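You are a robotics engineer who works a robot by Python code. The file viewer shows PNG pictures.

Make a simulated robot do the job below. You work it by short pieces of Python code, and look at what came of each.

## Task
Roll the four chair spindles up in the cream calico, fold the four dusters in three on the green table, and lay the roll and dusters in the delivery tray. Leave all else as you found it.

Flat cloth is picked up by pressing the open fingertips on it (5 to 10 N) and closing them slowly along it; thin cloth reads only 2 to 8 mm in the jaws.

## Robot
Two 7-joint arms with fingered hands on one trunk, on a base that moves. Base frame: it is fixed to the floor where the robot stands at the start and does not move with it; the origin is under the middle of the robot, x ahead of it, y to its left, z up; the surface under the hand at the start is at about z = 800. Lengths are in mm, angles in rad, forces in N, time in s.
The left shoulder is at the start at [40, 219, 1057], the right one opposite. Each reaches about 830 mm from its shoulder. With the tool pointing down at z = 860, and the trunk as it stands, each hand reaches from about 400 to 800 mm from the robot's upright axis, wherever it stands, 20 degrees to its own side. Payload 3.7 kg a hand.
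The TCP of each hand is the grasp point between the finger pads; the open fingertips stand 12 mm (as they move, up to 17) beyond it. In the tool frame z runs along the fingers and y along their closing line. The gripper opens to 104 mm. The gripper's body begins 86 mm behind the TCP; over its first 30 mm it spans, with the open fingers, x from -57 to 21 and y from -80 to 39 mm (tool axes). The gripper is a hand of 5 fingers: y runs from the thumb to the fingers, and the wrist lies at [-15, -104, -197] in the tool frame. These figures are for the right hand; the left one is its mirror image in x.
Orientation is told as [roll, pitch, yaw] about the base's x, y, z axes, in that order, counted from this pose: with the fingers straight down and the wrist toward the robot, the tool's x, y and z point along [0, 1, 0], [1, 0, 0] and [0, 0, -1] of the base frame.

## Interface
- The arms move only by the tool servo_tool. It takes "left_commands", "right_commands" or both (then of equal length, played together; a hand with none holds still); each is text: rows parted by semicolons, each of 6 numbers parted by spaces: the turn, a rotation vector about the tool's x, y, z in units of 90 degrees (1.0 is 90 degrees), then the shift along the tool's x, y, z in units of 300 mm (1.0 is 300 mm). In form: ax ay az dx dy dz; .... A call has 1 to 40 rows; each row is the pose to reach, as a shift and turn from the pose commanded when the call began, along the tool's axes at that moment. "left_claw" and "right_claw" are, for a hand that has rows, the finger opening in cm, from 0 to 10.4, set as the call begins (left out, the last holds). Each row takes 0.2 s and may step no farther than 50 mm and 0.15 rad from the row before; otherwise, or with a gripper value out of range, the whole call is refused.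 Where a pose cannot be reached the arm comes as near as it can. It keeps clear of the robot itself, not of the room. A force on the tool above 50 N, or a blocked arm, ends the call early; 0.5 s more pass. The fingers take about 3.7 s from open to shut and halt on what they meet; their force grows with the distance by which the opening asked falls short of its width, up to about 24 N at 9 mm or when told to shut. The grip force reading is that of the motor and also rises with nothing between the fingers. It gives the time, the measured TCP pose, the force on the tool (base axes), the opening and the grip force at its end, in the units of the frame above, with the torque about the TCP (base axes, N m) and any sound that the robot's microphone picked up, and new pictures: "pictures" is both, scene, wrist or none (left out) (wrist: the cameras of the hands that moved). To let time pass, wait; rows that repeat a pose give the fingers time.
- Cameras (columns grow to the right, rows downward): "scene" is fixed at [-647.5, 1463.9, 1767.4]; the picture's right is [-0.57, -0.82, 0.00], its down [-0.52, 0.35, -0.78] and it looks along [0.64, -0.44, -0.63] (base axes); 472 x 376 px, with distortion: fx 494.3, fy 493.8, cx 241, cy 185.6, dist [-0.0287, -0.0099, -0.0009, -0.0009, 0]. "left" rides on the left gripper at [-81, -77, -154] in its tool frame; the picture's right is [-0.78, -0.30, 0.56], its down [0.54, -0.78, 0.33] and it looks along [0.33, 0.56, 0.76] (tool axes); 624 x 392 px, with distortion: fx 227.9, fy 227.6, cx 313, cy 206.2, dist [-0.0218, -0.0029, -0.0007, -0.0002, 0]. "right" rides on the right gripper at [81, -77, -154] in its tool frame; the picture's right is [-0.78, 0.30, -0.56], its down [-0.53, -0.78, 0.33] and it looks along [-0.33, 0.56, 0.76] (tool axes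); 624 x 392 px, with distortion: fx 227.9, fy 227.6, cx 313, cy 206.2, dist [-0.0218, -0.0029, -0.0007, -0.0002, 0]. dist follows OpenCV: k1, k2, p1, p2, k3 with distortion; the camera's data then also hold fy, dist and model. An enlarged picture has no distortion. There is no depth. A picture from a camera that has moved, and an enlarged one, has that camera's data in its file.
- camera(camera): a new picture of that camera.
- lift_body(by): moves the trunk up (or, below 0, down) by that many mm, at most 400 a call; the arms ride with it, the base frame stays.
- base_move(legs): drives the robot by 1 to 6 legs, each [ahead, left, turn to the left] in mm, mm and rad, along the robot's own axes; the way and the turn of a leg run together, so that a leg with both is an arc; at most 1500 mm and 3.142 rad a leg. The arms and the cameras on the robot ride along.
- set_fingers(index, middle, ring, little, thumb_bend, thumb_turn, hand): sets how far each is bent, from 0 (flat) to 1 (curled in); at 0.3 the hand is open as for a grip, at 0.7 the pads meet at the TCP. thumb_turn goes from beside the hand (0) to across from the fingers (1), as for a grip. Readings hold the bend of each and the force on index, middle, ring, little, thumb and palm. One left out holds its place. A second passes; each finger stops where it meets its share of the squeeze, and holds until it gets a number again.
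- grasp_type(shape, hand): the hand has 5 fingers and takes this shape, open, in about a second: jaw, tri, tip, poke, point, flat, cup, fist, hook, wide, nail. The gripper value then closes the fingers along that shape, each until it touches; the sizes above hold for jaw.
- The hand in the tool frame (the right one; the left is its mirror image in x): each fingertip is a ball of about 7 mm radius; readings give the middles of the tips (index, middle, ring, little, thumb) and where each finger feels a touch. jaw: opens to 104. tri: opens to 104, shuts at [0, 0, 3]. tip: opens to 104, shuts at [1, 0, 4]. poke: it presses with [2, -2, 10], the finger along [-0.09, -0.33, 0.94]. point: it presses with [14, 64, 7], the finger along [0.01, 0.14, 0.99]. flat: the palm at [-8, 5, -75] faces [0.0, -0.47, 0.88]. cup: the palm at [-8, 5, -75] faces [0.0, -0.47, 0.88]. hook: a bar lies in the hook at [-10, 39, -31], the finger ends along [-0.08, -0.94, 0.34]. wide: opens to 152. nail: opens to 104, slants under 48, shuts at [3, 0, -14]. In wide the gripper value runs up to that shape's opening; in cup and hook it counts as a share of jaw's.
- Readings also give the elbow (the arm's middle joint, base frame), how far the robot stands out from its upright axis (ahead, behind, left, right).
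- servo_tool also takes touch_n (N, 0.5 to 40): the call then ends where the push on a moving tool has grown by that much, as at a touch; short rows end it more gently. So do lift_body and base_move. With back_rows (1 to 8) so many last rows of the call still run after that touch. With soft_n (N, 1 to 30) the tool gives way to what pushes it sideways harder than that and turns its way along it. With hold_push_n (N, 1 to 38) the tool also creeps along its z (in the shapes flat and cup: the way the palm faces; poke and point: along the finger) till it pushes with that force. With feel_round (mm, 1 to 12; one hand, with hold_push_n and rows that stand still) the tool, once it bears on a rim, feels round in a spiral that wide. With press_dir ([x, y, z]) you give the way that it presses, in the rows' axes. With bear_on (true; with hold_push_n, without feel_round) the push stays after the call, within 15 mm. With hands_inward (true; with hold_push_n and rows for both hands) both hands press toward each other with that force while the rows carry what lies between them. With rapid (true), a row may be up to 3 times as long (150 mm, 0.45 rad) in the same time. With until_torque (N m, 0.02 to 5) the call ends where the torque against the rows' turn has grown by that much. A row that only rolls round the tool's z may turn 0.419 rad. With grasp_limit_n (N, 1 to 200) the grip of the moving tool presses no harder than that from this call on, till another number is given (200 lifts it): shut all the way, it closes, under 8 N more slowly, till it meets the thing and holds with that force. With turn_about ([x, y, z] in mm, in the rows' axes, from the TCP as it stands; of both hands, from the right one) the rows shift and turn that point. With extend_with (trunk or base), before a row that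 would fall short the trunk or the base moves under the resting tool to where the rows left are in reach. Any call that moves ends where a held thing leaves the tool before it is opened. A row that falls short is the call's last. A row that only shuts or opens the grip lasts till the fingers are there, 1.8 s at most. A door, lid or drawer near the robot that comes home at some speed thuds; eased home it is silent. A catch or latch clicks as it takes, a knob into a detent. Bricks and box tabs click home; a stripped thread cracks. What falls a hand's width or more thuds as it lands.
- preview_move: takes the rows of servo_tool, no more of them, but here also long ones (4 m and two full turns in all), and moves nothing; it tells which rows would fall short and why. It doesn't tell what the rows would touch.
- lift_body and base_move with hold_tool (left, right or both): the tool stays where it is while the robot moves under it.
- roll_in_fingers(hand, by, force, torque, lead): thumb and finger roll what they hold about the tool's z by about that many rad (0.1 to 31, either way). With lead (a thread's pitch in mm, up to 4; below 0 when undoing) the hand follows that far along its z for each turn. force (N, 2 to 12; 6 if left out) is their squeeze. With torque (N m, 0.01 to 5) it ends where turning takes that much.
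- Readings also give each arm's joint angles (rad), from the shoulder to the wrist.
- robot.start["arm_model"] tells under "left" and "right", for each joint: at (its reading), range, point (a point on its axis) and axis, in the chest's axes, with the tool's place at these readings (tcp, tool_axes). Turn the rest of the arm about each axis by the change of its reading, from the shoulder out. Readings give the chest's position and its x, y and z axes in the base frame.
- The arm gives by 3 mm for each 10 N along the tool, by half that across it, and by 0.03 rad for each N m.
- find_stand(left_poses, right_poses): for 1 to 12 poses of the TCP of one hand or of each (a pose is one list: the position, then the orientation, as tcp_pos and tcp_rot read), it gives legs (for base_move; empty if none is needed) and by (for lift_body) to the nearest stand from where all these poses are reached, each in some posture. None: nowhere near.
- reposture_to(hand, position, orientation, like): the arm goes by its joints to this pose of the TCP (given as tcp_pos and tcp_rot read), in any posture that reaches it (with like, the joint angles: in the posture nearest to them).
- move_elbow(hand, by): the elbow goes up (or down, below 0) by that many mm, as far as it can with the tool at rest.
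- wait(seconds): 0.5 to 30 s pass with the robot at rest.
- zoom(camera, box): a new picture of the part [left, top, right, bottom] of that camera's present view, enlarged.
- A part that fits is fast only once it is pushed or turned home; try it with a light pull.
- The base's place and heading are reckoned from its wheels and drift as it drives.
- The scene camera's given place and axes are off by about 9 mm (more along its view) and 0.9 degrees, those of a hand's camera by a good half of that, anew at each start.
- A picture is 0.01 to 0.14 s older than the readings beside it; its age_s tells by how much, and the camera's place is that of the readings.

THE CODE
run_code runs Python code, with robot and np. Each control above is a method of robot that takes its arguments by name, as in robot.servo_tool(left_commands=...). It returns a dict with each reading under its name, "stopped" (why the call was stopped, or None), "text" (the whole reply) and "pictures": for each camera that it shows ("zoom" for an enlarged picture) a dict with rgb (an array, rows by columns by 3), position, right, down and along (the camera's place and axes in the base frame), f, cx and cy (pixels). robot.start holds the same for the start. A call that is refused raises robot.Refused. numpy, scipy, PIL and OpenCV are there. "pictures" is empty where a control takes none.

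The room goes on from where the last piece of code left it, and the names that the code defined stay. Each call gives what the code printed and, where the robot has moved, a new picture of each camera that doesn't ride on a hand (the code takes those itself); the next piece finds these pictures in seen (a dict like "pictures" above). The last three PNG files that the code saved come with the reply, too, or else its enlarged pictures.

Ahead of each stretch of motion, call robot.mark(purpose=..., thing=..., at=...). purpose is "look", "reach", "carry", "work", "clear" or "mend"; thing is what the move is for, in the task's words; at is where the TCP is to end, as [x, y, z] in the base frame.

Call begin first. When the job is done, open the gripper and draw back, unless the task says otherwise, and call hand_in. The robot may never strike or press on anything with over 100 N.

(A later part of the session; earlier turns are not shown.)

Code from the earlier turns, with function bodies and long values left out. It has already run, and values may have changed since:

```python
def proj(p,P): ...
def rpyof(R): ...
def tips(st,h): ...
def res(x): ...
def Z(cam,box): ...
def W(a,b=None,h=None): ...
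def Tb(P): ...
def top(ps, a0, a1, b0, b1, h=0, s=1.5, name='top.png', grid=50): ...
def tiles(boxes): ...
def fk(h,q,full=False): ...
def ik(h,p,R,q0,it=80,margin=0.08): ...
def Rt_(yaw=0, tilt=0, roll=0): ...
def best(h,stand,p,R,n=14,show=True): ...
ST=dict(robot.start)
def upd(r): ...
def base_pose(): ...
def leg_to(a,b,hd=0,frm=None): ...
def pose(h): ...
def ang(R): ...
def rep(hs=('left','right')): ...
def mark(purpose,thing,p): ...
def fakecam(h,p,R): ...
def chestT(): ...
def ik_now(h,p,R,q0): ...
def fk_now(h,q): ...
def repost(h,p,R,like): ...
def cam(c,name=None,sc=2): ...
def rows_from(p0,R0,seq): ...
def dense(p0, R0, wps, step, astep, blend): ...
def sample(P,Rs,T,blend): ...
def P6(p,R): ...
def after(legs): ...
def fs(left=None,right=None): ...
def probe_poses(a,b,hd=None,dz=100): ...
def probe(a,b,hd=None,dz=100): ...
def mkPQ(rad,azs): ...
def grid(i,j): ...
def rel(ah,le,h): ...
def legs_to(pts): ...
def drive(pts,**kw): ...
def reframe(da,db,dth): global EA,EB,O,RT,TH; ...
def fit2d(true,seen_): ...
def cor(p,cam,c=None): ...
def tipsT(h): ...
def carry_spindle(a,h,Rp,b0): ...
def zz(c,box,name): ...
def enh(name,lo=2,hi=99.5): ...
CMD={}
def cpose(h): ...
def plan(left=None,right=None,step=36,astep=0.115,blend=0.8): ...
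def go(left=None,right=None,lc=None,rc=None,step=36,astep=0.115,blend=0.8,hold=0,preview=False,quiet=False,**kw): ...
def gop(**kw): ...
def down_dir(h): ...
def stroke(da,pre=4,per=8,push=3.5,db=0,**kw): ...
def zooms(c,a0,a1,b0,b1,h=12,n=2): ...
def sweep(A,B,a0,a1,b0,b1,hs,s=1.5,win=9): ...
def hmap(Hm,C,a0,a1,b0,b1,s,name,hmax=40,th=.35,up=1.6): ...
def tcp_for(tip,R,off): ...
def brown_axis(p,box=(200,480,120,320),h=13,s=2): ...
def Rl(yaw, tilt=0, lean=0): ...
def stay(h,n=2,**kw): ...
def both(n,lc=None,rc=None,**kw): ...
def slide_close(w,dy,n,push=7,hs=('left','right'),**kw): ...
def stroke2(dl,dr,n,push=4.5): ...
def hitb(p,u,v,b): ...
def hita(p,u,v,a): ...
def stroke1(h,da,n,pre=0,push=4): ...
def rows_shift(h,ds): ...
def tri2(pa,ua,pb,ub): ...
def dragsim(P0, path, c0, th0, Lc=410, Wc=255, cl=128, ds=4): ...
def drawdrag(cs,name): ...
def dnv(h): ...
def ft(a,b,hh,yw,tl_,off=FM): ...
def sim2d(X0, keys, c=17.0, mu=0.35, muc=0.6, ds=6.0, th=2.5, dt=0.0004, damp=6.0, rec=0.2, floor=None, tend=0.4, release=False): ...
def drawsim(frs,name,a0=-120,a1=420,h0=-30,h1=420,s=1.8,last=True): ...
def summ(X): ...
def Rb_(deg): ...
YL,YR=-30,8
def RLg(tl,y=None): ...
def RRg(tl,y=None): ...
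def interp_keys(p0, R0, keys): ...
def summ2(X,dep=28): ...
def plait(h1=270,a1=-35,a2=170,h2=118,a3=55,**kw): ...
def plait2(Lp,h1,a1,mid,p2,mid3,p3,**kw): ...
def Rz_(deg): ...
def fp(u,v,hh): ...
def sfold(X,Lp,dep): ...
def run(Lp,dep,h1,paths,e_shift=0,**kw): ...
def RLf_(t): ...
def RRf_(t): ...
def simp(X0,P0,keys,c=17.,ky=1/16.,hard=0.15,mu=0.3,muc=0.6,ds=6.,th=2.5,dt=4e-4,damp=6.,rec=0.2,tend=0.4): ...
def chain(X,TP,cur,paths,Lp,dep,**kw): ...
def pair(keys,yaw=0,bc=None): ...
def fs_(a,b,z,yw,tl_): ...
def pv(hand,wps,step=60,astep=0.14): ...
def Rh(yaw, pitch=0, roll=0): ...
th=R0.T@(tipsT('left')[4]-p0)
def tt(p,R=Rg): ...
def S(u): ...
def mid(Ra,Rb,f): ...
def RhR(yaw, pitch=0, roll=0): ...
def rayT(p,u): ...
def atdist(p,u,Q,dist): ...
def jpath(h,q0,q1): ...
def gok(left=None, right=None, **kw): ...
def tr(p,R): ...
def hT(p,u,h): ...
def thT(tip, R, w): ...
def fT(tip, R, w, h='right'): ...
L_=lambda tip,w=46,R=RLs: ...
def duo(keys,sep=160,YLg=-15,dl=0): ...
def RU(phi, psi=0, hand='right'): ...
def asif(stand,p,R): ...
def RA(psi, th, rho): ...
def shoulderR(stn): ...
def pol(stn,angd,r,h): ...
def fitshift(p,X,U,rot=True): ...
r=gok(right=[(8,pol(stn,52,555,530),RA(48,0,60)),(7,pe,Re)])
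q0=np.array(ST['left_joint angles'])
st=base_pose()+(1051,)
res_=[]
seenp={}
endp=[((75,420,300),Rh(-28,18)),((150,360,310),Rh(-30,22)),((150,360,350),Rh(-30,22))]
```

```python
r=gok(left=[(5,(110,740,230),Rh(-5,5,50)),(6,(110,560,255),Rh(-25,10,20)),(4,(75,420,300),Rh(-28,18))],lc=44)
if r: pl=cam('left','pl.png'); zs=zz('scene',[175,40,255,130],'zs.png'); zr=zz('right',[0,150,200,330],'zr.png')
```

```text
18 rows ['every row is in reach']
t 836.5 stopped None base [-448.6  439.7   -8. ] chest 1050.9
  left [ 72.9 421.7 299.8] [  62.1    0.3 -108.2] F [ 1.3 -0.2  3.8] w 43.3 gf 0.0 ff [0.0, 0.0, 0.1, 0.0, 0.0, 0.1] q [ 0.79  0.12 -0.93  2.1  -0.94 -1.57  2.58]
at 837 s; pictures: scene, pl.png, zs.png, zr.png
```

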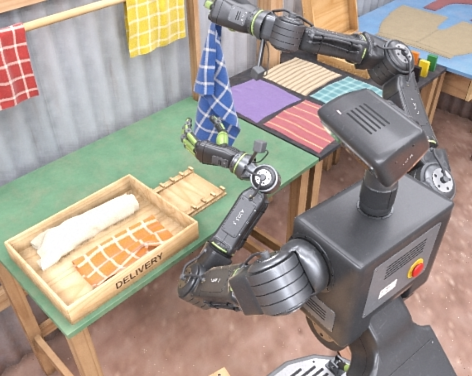

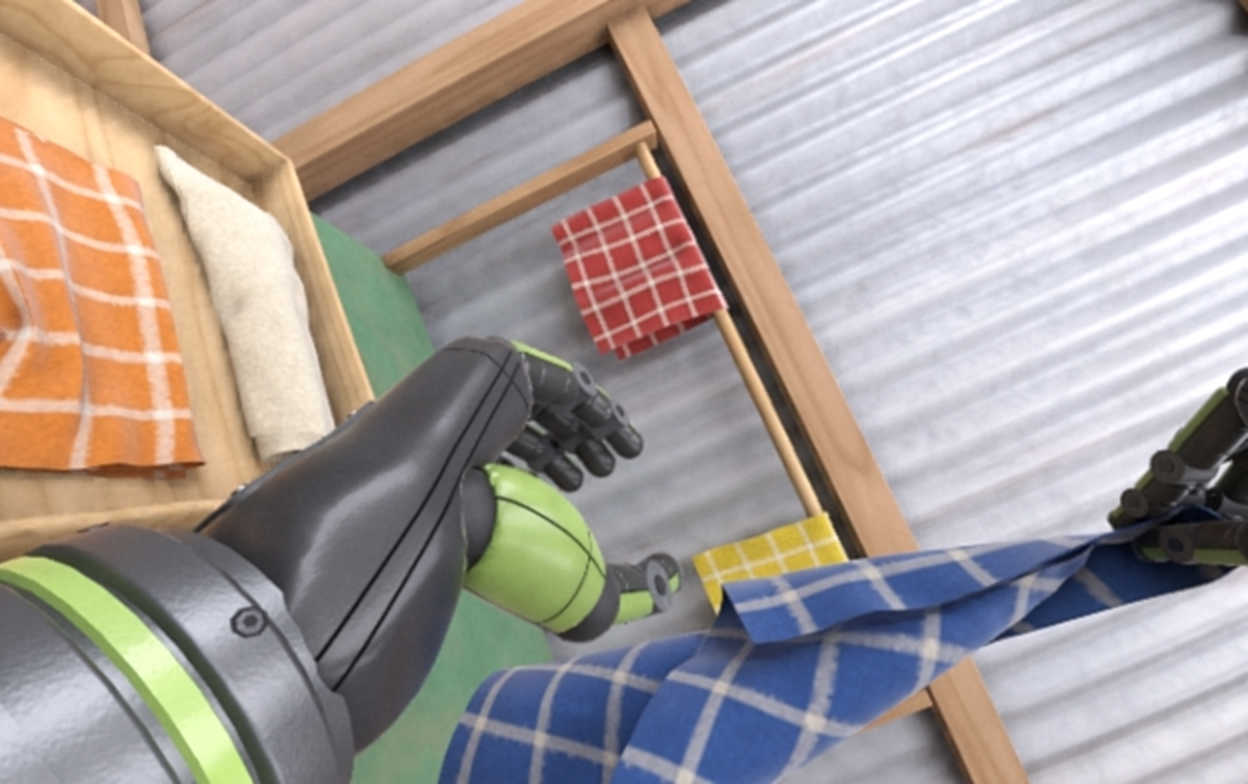

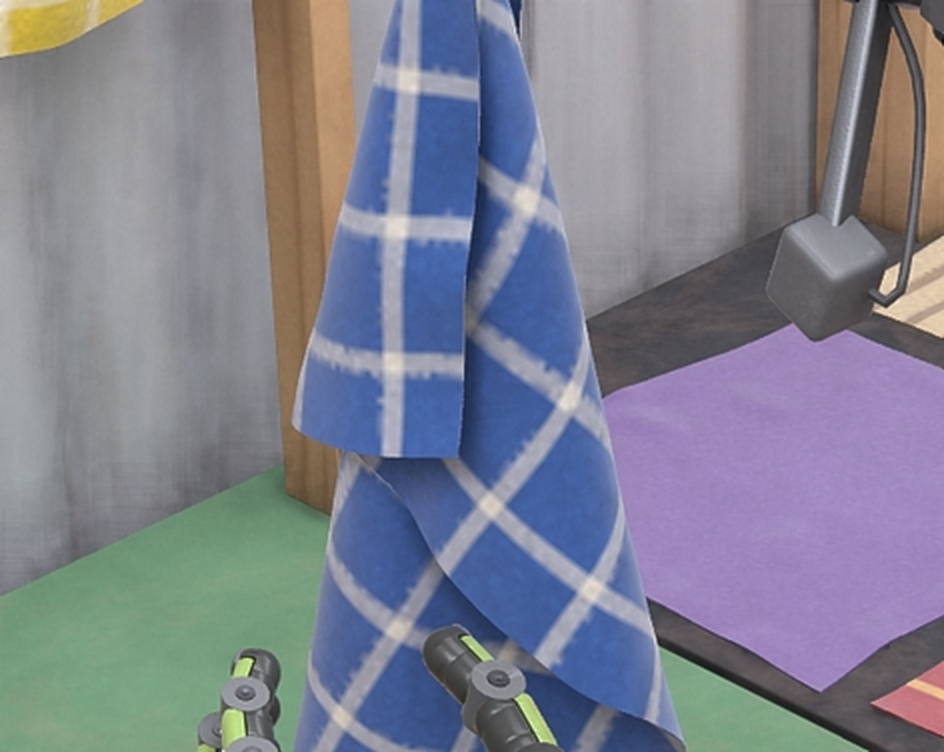

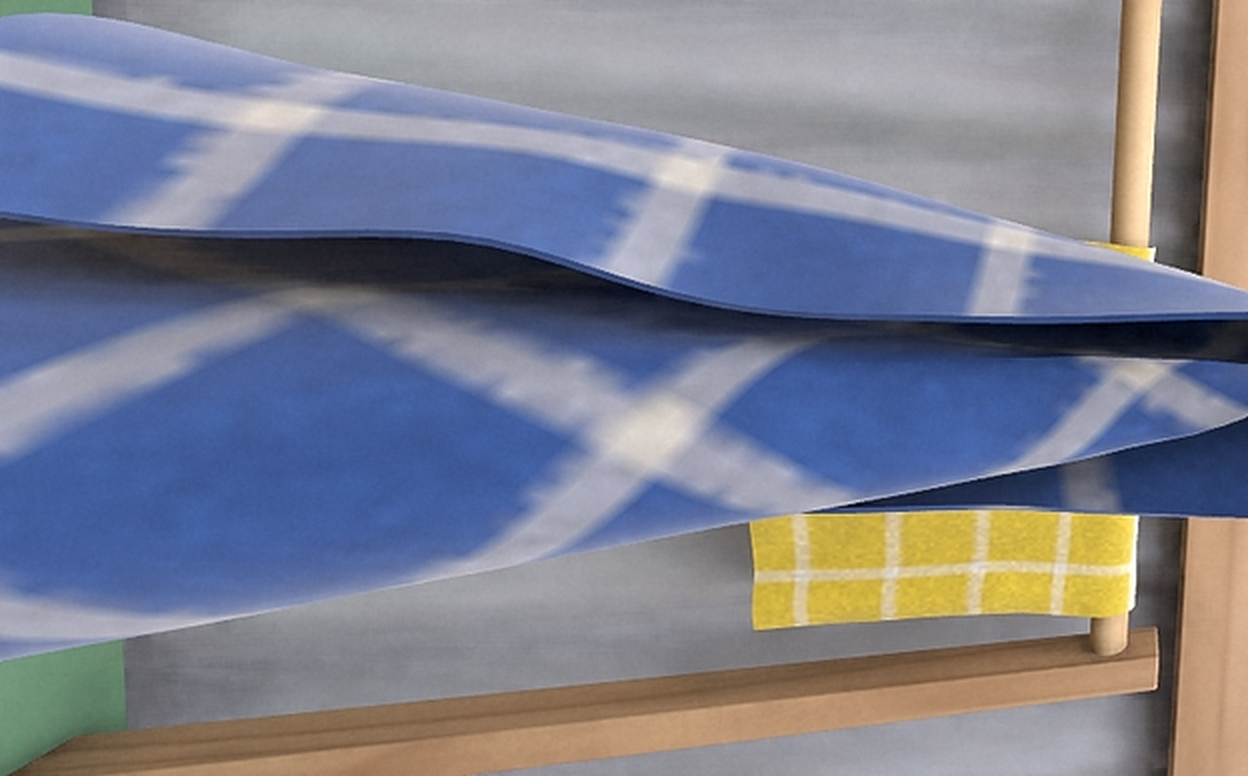

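```python
zl=zz('left',[320,260,470,380],'zl.png')
tp=tipsT('left'); print(tp.round(0)); print(proj(zs,W(tp))*2)
```

```text
[[ 88. 446. 307.]
 [ 92. 443. 291.]
 [ 95. 444. 274.]
 [ 89. 448. 255.]
 [ 62. 395. 301.]]
[[303.39608339 668.19723341]
 [303.97178043 707.81470868]
 [302.13246151 753.2344371 ]
 [306.22186082 816.20494013]
 [488.99891381 654.1579882 ]]
at 837 s; pictures: zl.png
```

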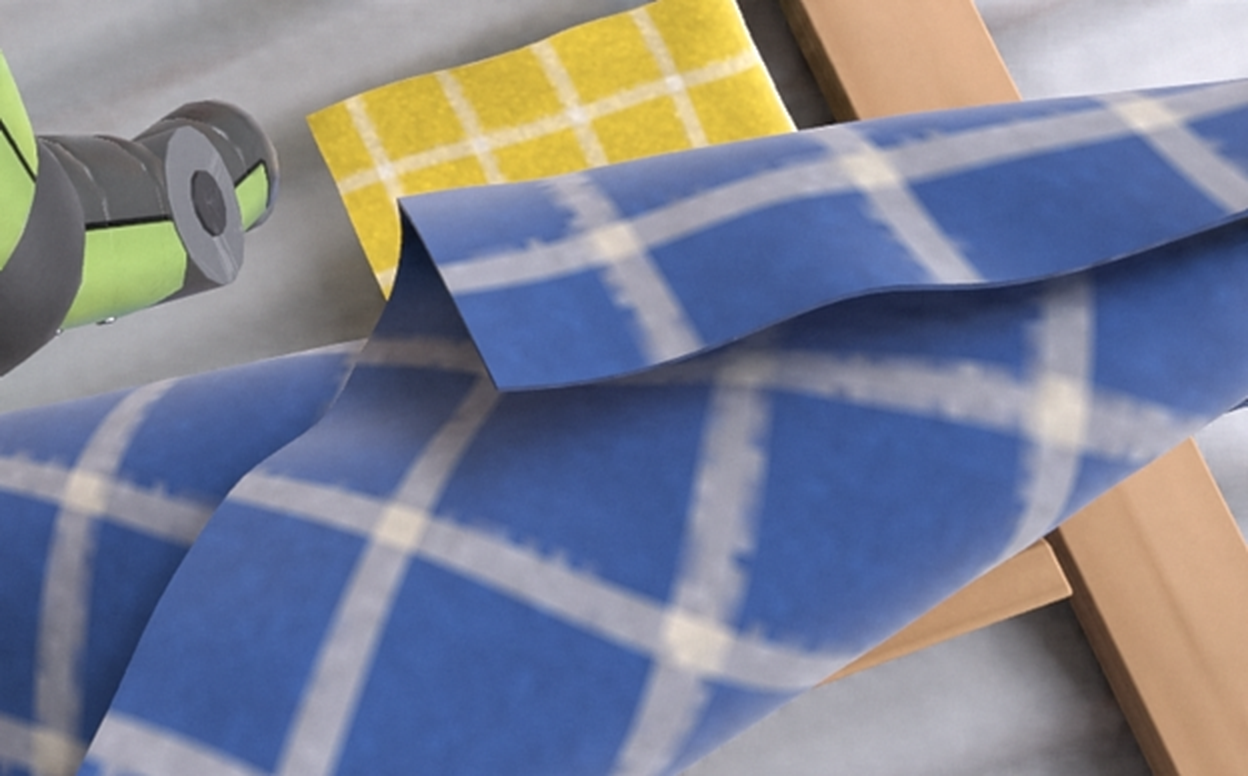

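```python
pts={'s1c1':((612,243),(270,117),(395,362)),'s2c1':((867,168),(682,175),(397,228)),'s1hem':((678,357),(160,226),(462,368)),'B':((498,390),None,(458,456)),'e_c1':((448,280),None,(393,457)),'far':((400,199),None,(293,428)),
'b1':((400,528),None,(490,505)),'b2':((695,645),None,(570,400)),'b3':((1060,412),(645,437),(525,203)),'b4':((740,370),(320,295),(472,325)),'e1':((235,485),None,(445,565)),'e2':((362,352),None,(365,465)),'low':((85,492),None,(398,628))}
for k,(a,b,c_) in pts.items(): print(k,'LR',tri2(zl,a,zr,b) if b else None,' LS',tri2(zl,a,zs,(c_[0]+45,c_[1])))
```

```text
s1c1 LR (array([135., 344., 348.]), 4.7)  LS (array([141., 338., 348.]), 2.6)
s2c1 LR (array([135., 339., 390.]), 4.7)  LS (array([143., 333., 392.]), 2.0)
s1hem LR (array([119., 331., 348.]), 5.2)  LS (array([123., 326., 348.]), 1.8)
B LR None  LS (array([119., 333., 321.]), 2.5)
e_c1 LR None  LS (array([135., 346., 320.]), 1.3)
far LR None  LS (array([178., 349., 316.]), 0.1)
b1 LR None  LS (array([119., 320., 298.]), 2.6)
b2 LR None  LS (array([106., 297., 332.]), 3.3)
b3 LR (array([115., 306., 394.]), 5.0)  LS (array([121., 299., 395.]), 2.3)
b4 LR (array([127., 322., 357.]), 4.9)  LS (array([129., 317., 357.]), 4.0)
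e1 LR None  LS (array([131., 330., 275.]), 3.5)
e2 LR None  LS (array([167., 328., 298.]), 1.1)
low LR None  LS (array([153., 330., 243.]), 1.2)
at 837 s; pictures: none, as the robot has not moved
```

```python
print(Tb(zr['position']).round())
for yw in (-12,-20):
    Rg=Rh(yw,20)
    print(yw,pv('left',[(tt((115,345,295),Rg),Rg),(tt((145,330,302),Rg),Rg),(tt((141,328,346),Rg),Rg)],step=30), (tt((141,328,346),Rg)+Rg@[-81,-77,-154]).round())
```

```text
[-29. 352. 453.]
-12 7 rows every row is in reach [-40. 319. 369.]
-20 7 rows every row is in reach [-40. 344. 369.]
at 837 s; pictures: scene
```

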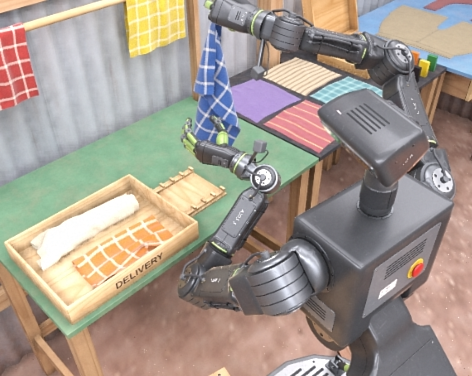

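```python
Rg=Rh(-12,20)
r=gok(left=[(3,tt((120,348,297),Rh(-16,19)),Rh(-16,19)),(2,tt((143,329,302),Rg),Rg)])
if r: zl=zz('left',[280,200,450,340],'zl.png'); zs=zz('scene',[185,55,245,110],'zs.png'); zr=zz('right',[0,130,160,290],'zr.png')
```

```text
5 rows ['every row is in reach']
t 838.4 stopped None base [-448.6  439.7   -8. ] chest 1051.2
  left [143.8 359.8 301.5] [  77.8    0.4 -110. ] F [ 1.7 -0.2  4.1] w 43.3 gf 0.1 ff [0.0, 0.0, 0.1, 0.0, 0.0, 0.1] q [ 1.09 -0.09 -1.09  1.46 -0.99 -1.76  2.86]
at 839 s; pictures: scene, zl.png, zs.png, zr.png
```

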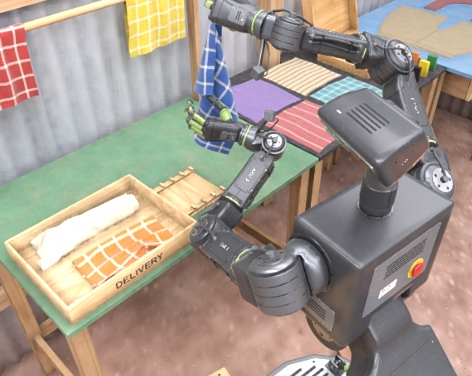

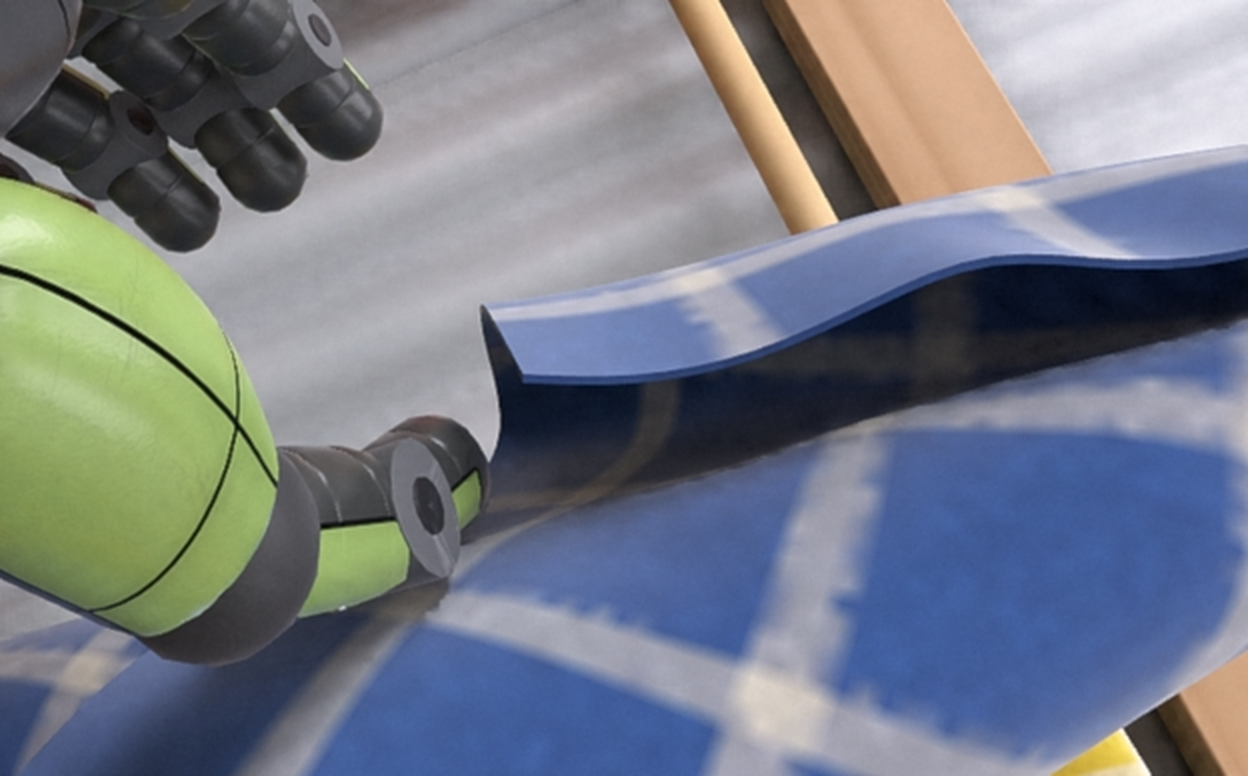

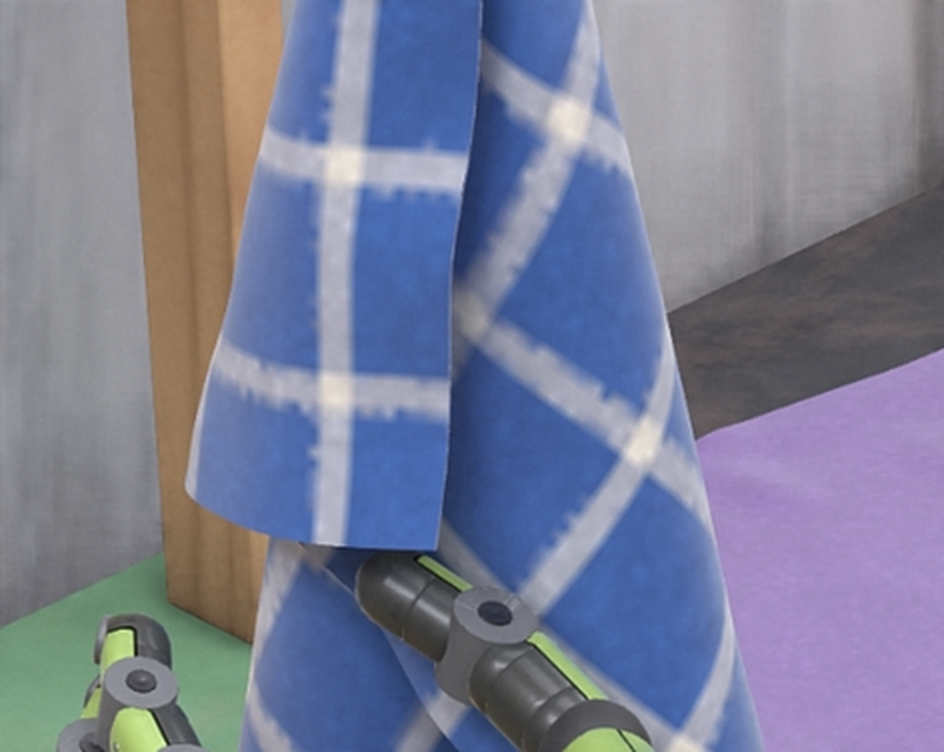

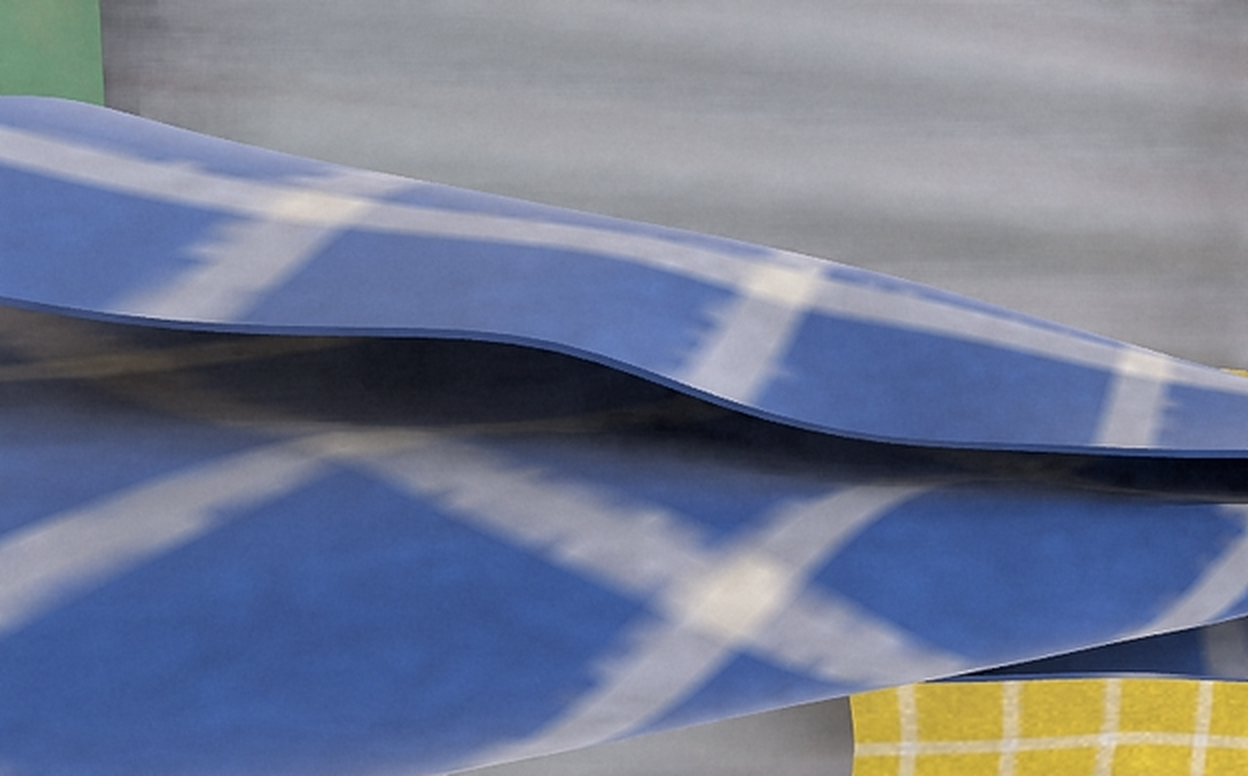

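```python
import inspect
rep()
pL=cam('left','l.png'); pR=cam('right','r.png'); pS=cam('scene','s.png')
print(Rg.round(2), th, tt((141,328,346),Rg))
```

```text
t 838.4 stopped None base [-448.6  439.7   -8. ] chest 1051.2
  left [143.8 359.8 301.5] [  77.8    0.4 -110. ] F [ 1.7 -0.2  4.1] w 43.3 gf 0.1 ff [0.0, 0.0, 0.1, 0.0, 0.0, 0.1] q [ 1.09 -0.09 -1.09  1.46 -0.99 -1.76  2.86]
  right [136.8 307.5 520.3] [ 56.4  26.2 -74.8] F [0.9 0.3 1.7] w 0.0 gf 11.7 ff [0.1, 0.0, 0.0, 0.0, 0.0, 0.1] q [ 2.21  0.44 -1.48  1.57  0.71 -1.03  0.18]
[[ 0.33  0.21  0.92]
 [-0.07  0.98 -0.2 ]
 [-0.94  0.    0.34]] [  0.2 -30.6   2.9] [144.62963006 358.51212052 345.19608011]
at 839 s; pictures: l.png, r.png, s.png
```

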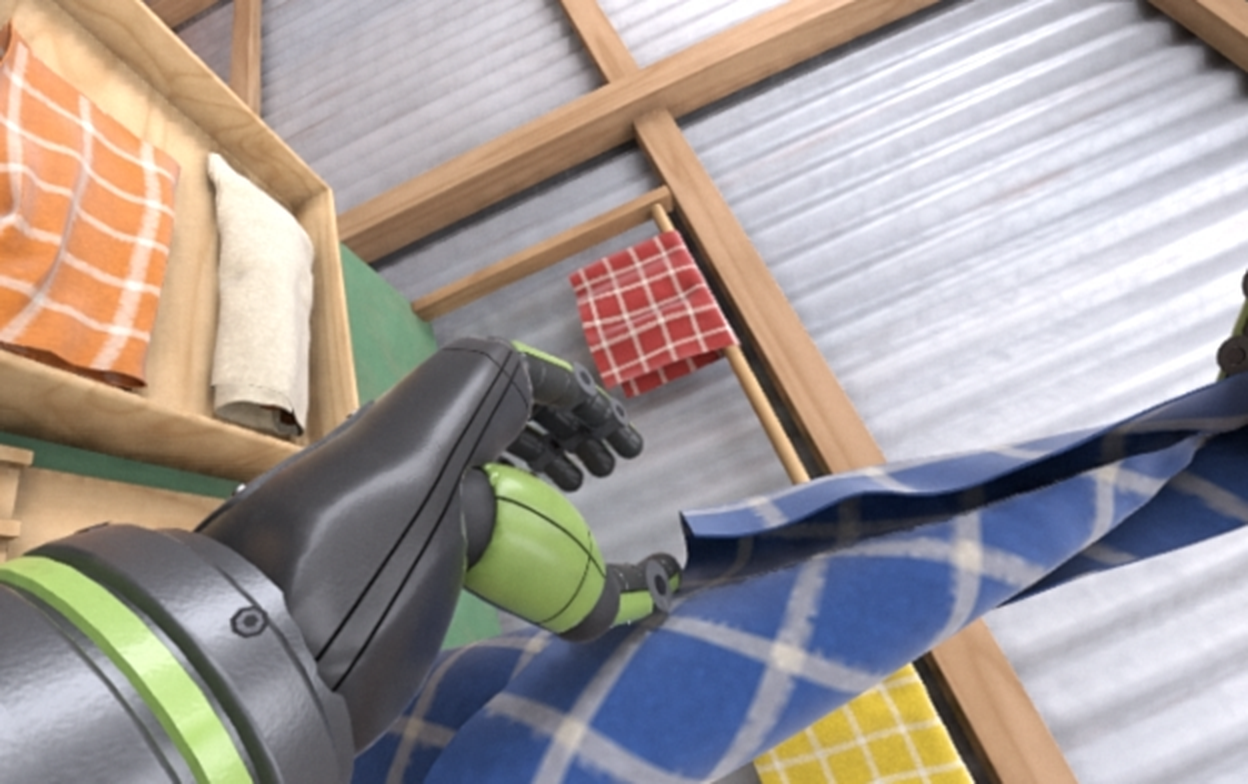

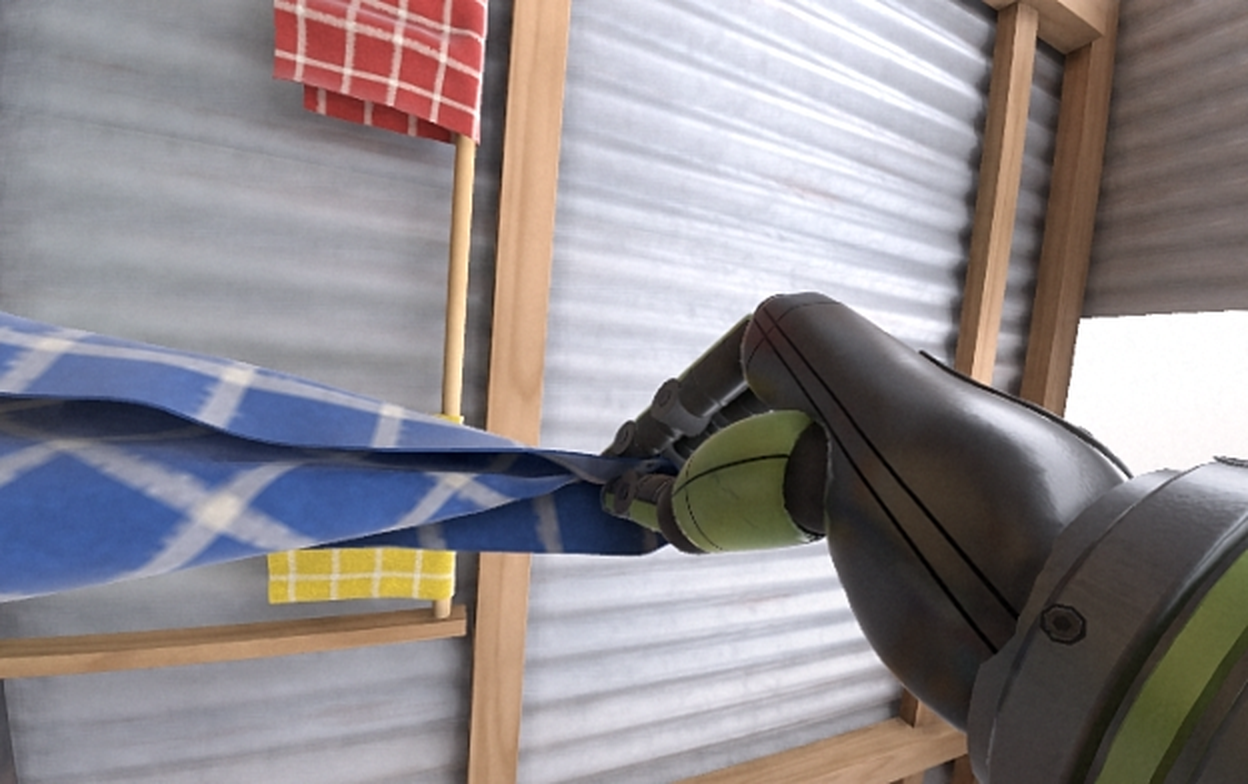

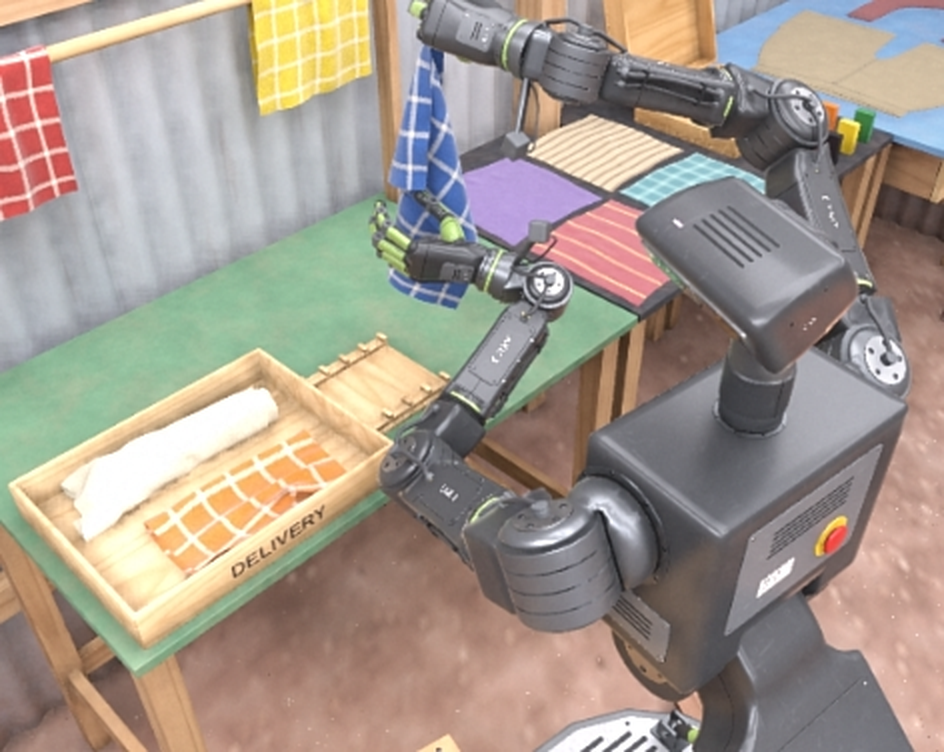

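```python
mark('reach','blue duster second corner',(138,345,347))
r=gok(left=[(3,tt((141,328,346),Rg),Rg)])
pL=cam('left','l.png'); pR=cam('right','r.png')
zs=zz('scene',[170,60,250,140],'s.png')
```

```text
3 rows ['every row is in reach']
t 840.4 stopped None base [-448.5  439.7   -8. ] chest 1051.3
  left [141.9 359.8 345.8] [  78.     0.4 -109.9] F [ 1.8 -0.2  4.2] w 43.3 gf 0.0 ff [0.0, 0.0, 0.0, 0.0, 0.0, 0.0] q [ 1.28 -0.06 -1.19  1.48 -0.78 -1.87  2.87]
at 840 s; pictures: scene, l.png, r.png, s.png
```

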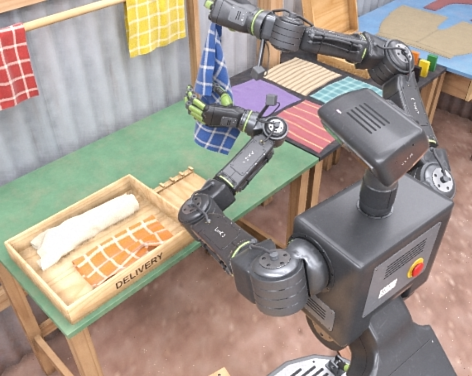

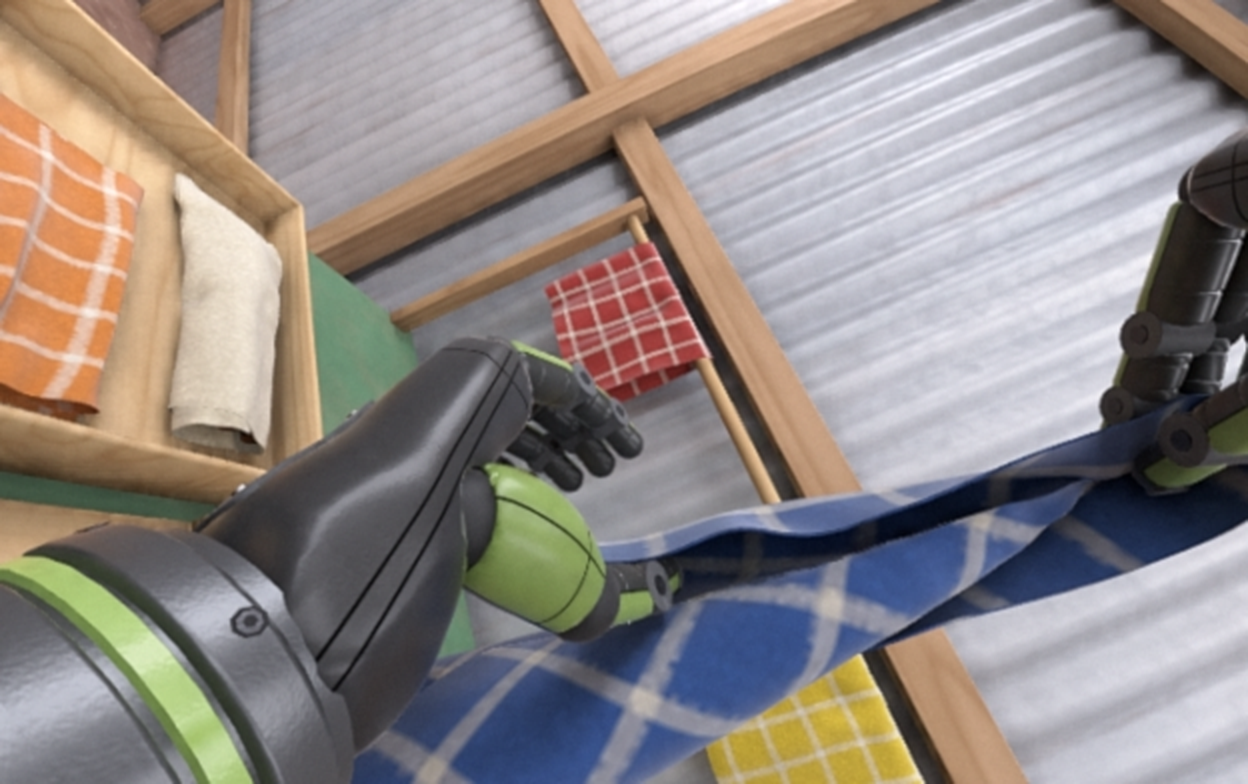

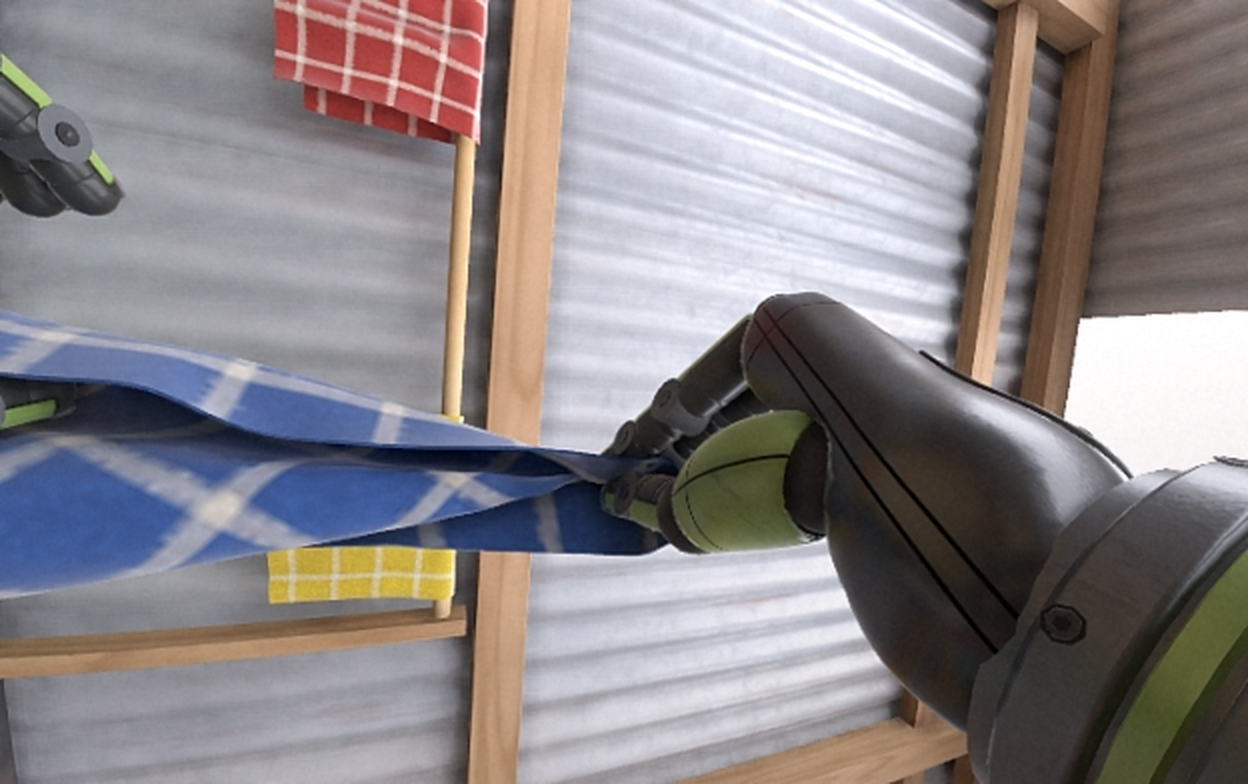

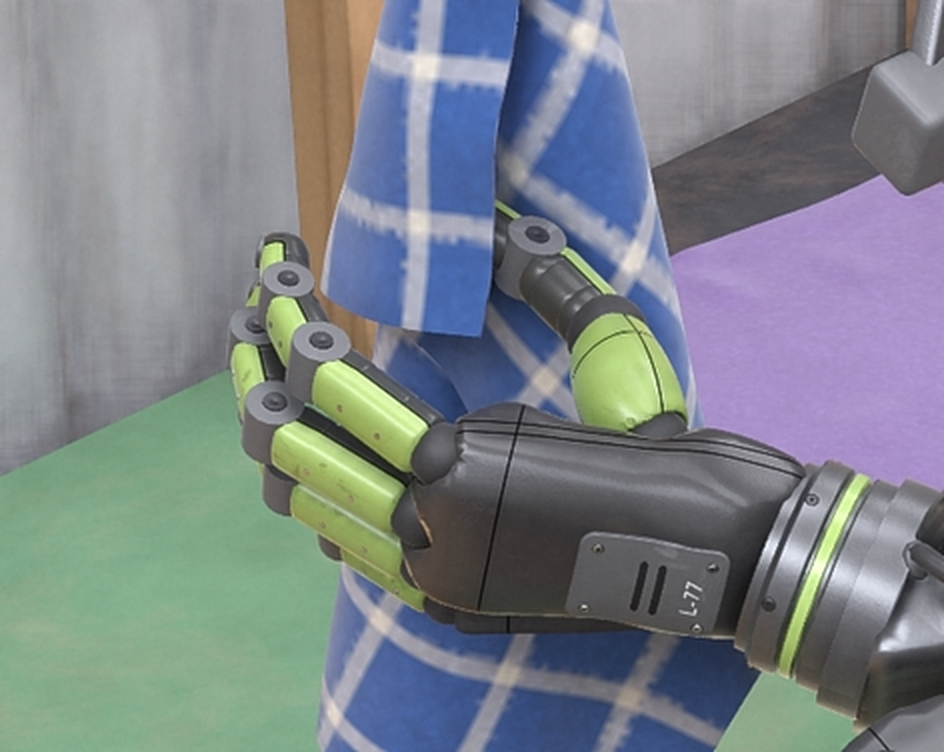

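```python
P=(142,348,348)
r=gok(left=[(5,P,Rg),(5,P,Rg)],lc=0,grasp_limit_n=12)
pL=cam('left','l.png'); pR=cam('right','r.png')
zs=zz('scene',[170,60,250,140],'s.png')
```

```text
10 rows ['every row is in reach']
t 842.9 stopped None base [-448.5  439.7   -8. ] chest 1050.6
  left [139.4 349.5 348.2] [  78.     0.4 -109.9] F [ 1.7 -0.4  4. ] w 0.0 gf 12.0 ff [0.0, 0.0, 0.1, 0.1, 0.1, 0.0] q [ 1.38 -0.06 -1.29  1.44 -0.66 -1.93  2.95]
at 845 s; pictures: scene, l.png, r.png, s.png
```

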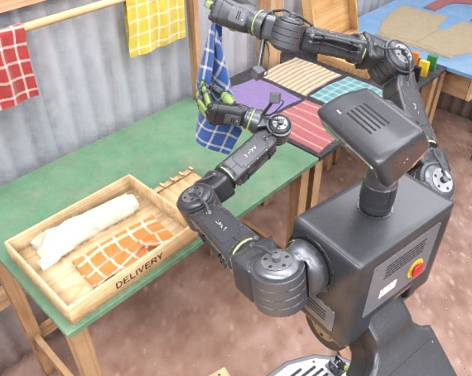

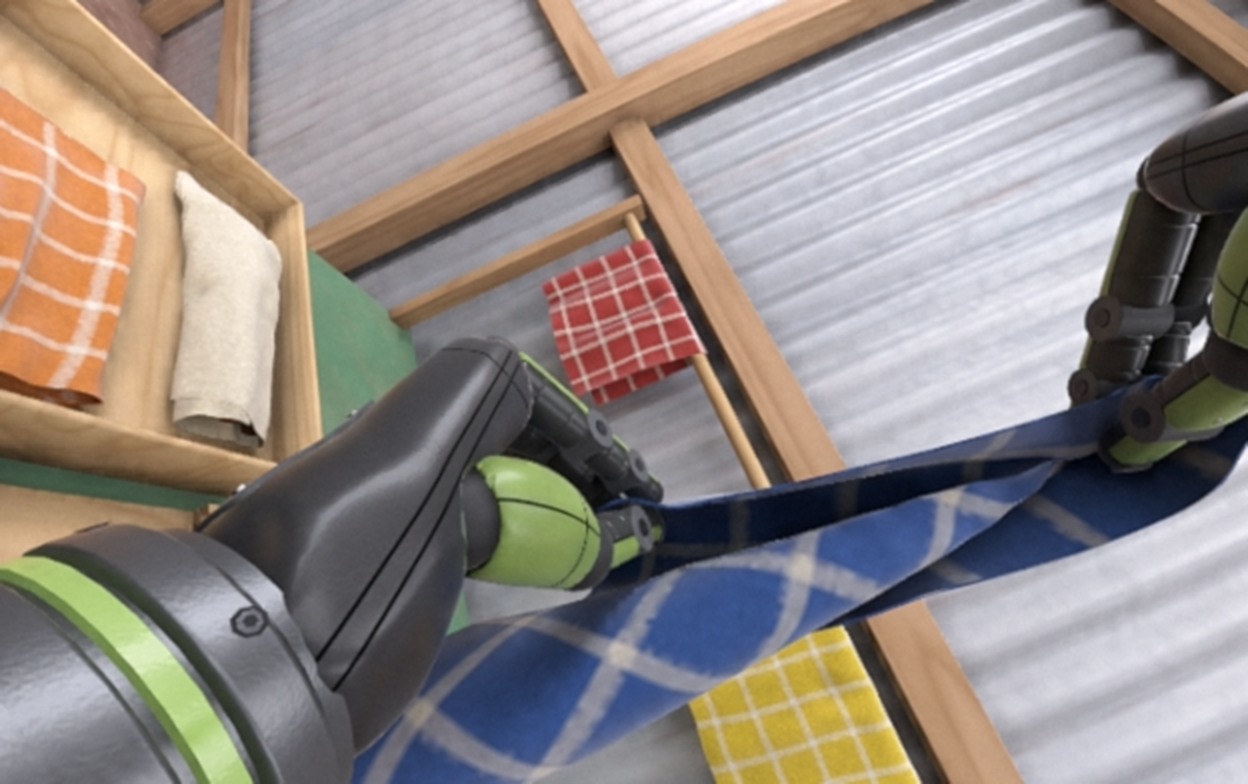

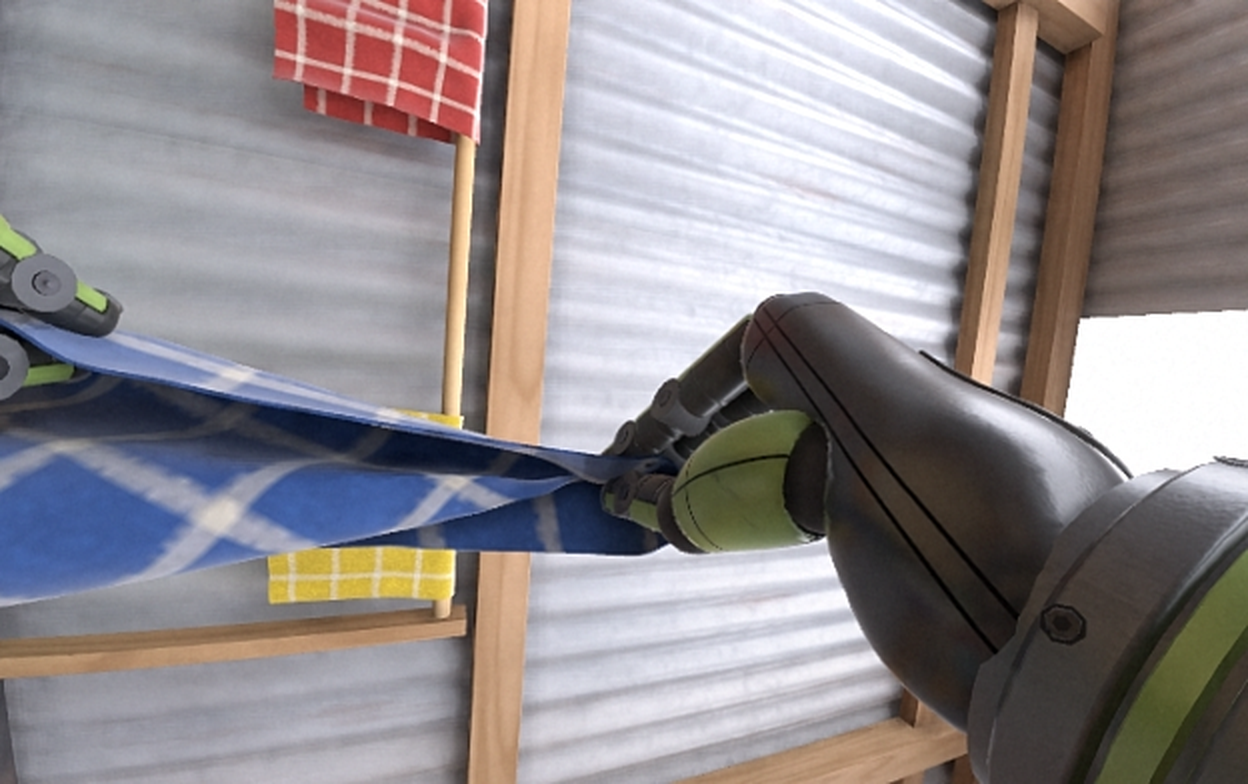

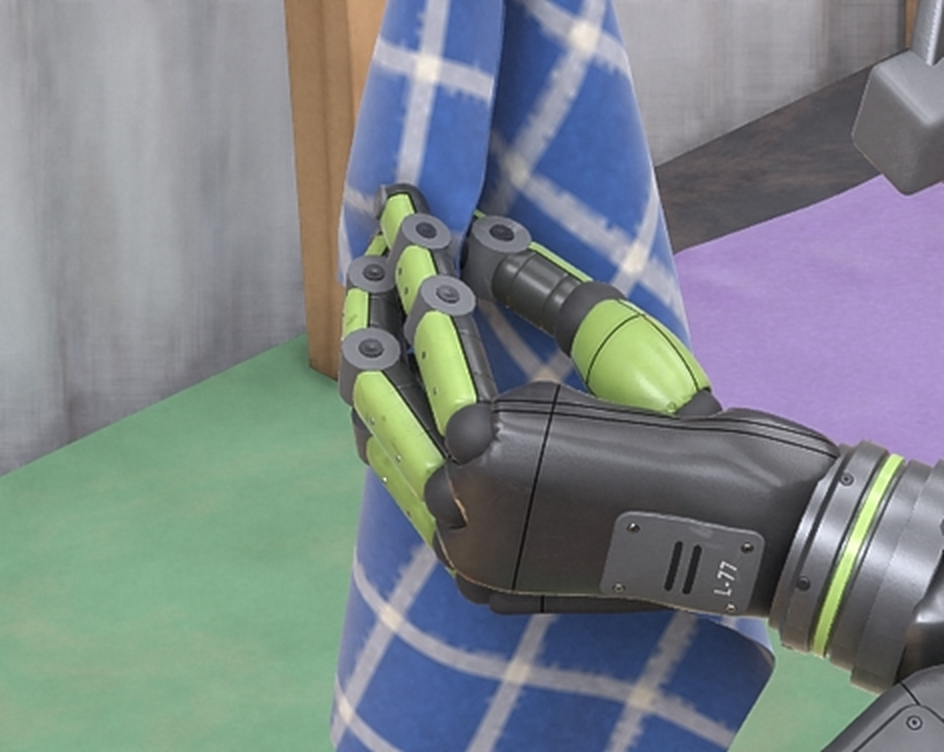

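```python
DL=0;DR=0;HW=86;BC=166
pl,Rl=cpose('left');pr,Rr=cpose('right')
M0=(pl+pr)/2; d=pl-pr; ph0=np.degrees(np.arctan2(d[1],-d[2]))
Ls=[];Rs=[]
for f,Mh in ((0.25,440),(0.5,440),(0.75,432),(1.0,406)):
    ph=np.radians(ph0+(90-ph0)*min(1,f*1.08)); M=np.array([M0[0]+(152-M0[0])*f,M0[1]+(BC-M0[1])*f,Mh])
    hw=85 if f<1 else HW
    u=np.array([0,np.sin(ph),-np.cos(ph)])*hw
    Ls.append((3,M+u,mid(Rl,RLg(48),f)));Rs.append((3,M-u,mid(Rr,RRg(48),f)))
for x,y in zip(Ls,Rs): print(x[1].round(0),y[1].round(0))
gok(left=Ls,right=Rs,preview=True)
print(YL,YR)
```

```text
[143. 335. 370.] [143. 240. 510.]
[146. 316. 391.] [146. 177. 489.]
[149. 289. 411.] [149. 124. 453.]
[152. 252. 406.] [152.  80. 406.]
12 rows ['every row is in reach']
-30 8
at 845 s; pictures: scene
```

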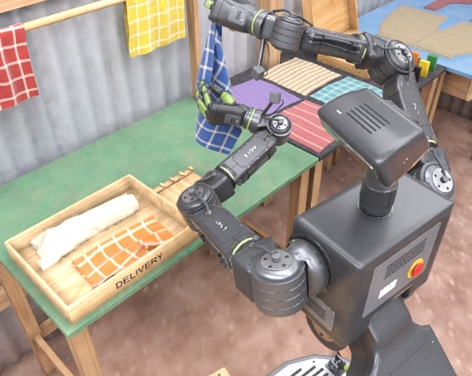

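```python
mark('carry','blue duster',(152,252,406))
r=gok(left=[(4,)+x[1:] for x in Ls],right=[(4,)+x[1:] for x in Rs])
pL=cam('left','l.png'); pR=cam('right','r.png')
zs=zz('scene',[190,40,330,180],'s.png')
```

```text
16 rows ['every row is in reach']
t 848.8 stopped None base [-448.6  439.7   -8. ] chest 1051.4
  left [148.8 252.8 406.6] [ -3.7  48.8 -26.8] F [-0.5 -0.3  1.5] w 0.0 gf 12.5 ff [0.0, 0.0, 0.0, 0.1, 0.1, 0.0] q [ 1.83  0.17 -1.29  1.48  0.42 -1.13  1.49]
  right [151.7  81.3 405.8] [ 1.  48.1  7.2] F [-0.4 -0.8  1.3] w 0.0 gf 12.3 ff [0.1, 0.0, 0.1, 0.1, 0.0, 0.0] q [ 1.82  0.99 -1.23  1.55  1.13 -0.71  0.57]
at 850 s; pictures: scene, l.png, r.png, s.png
```

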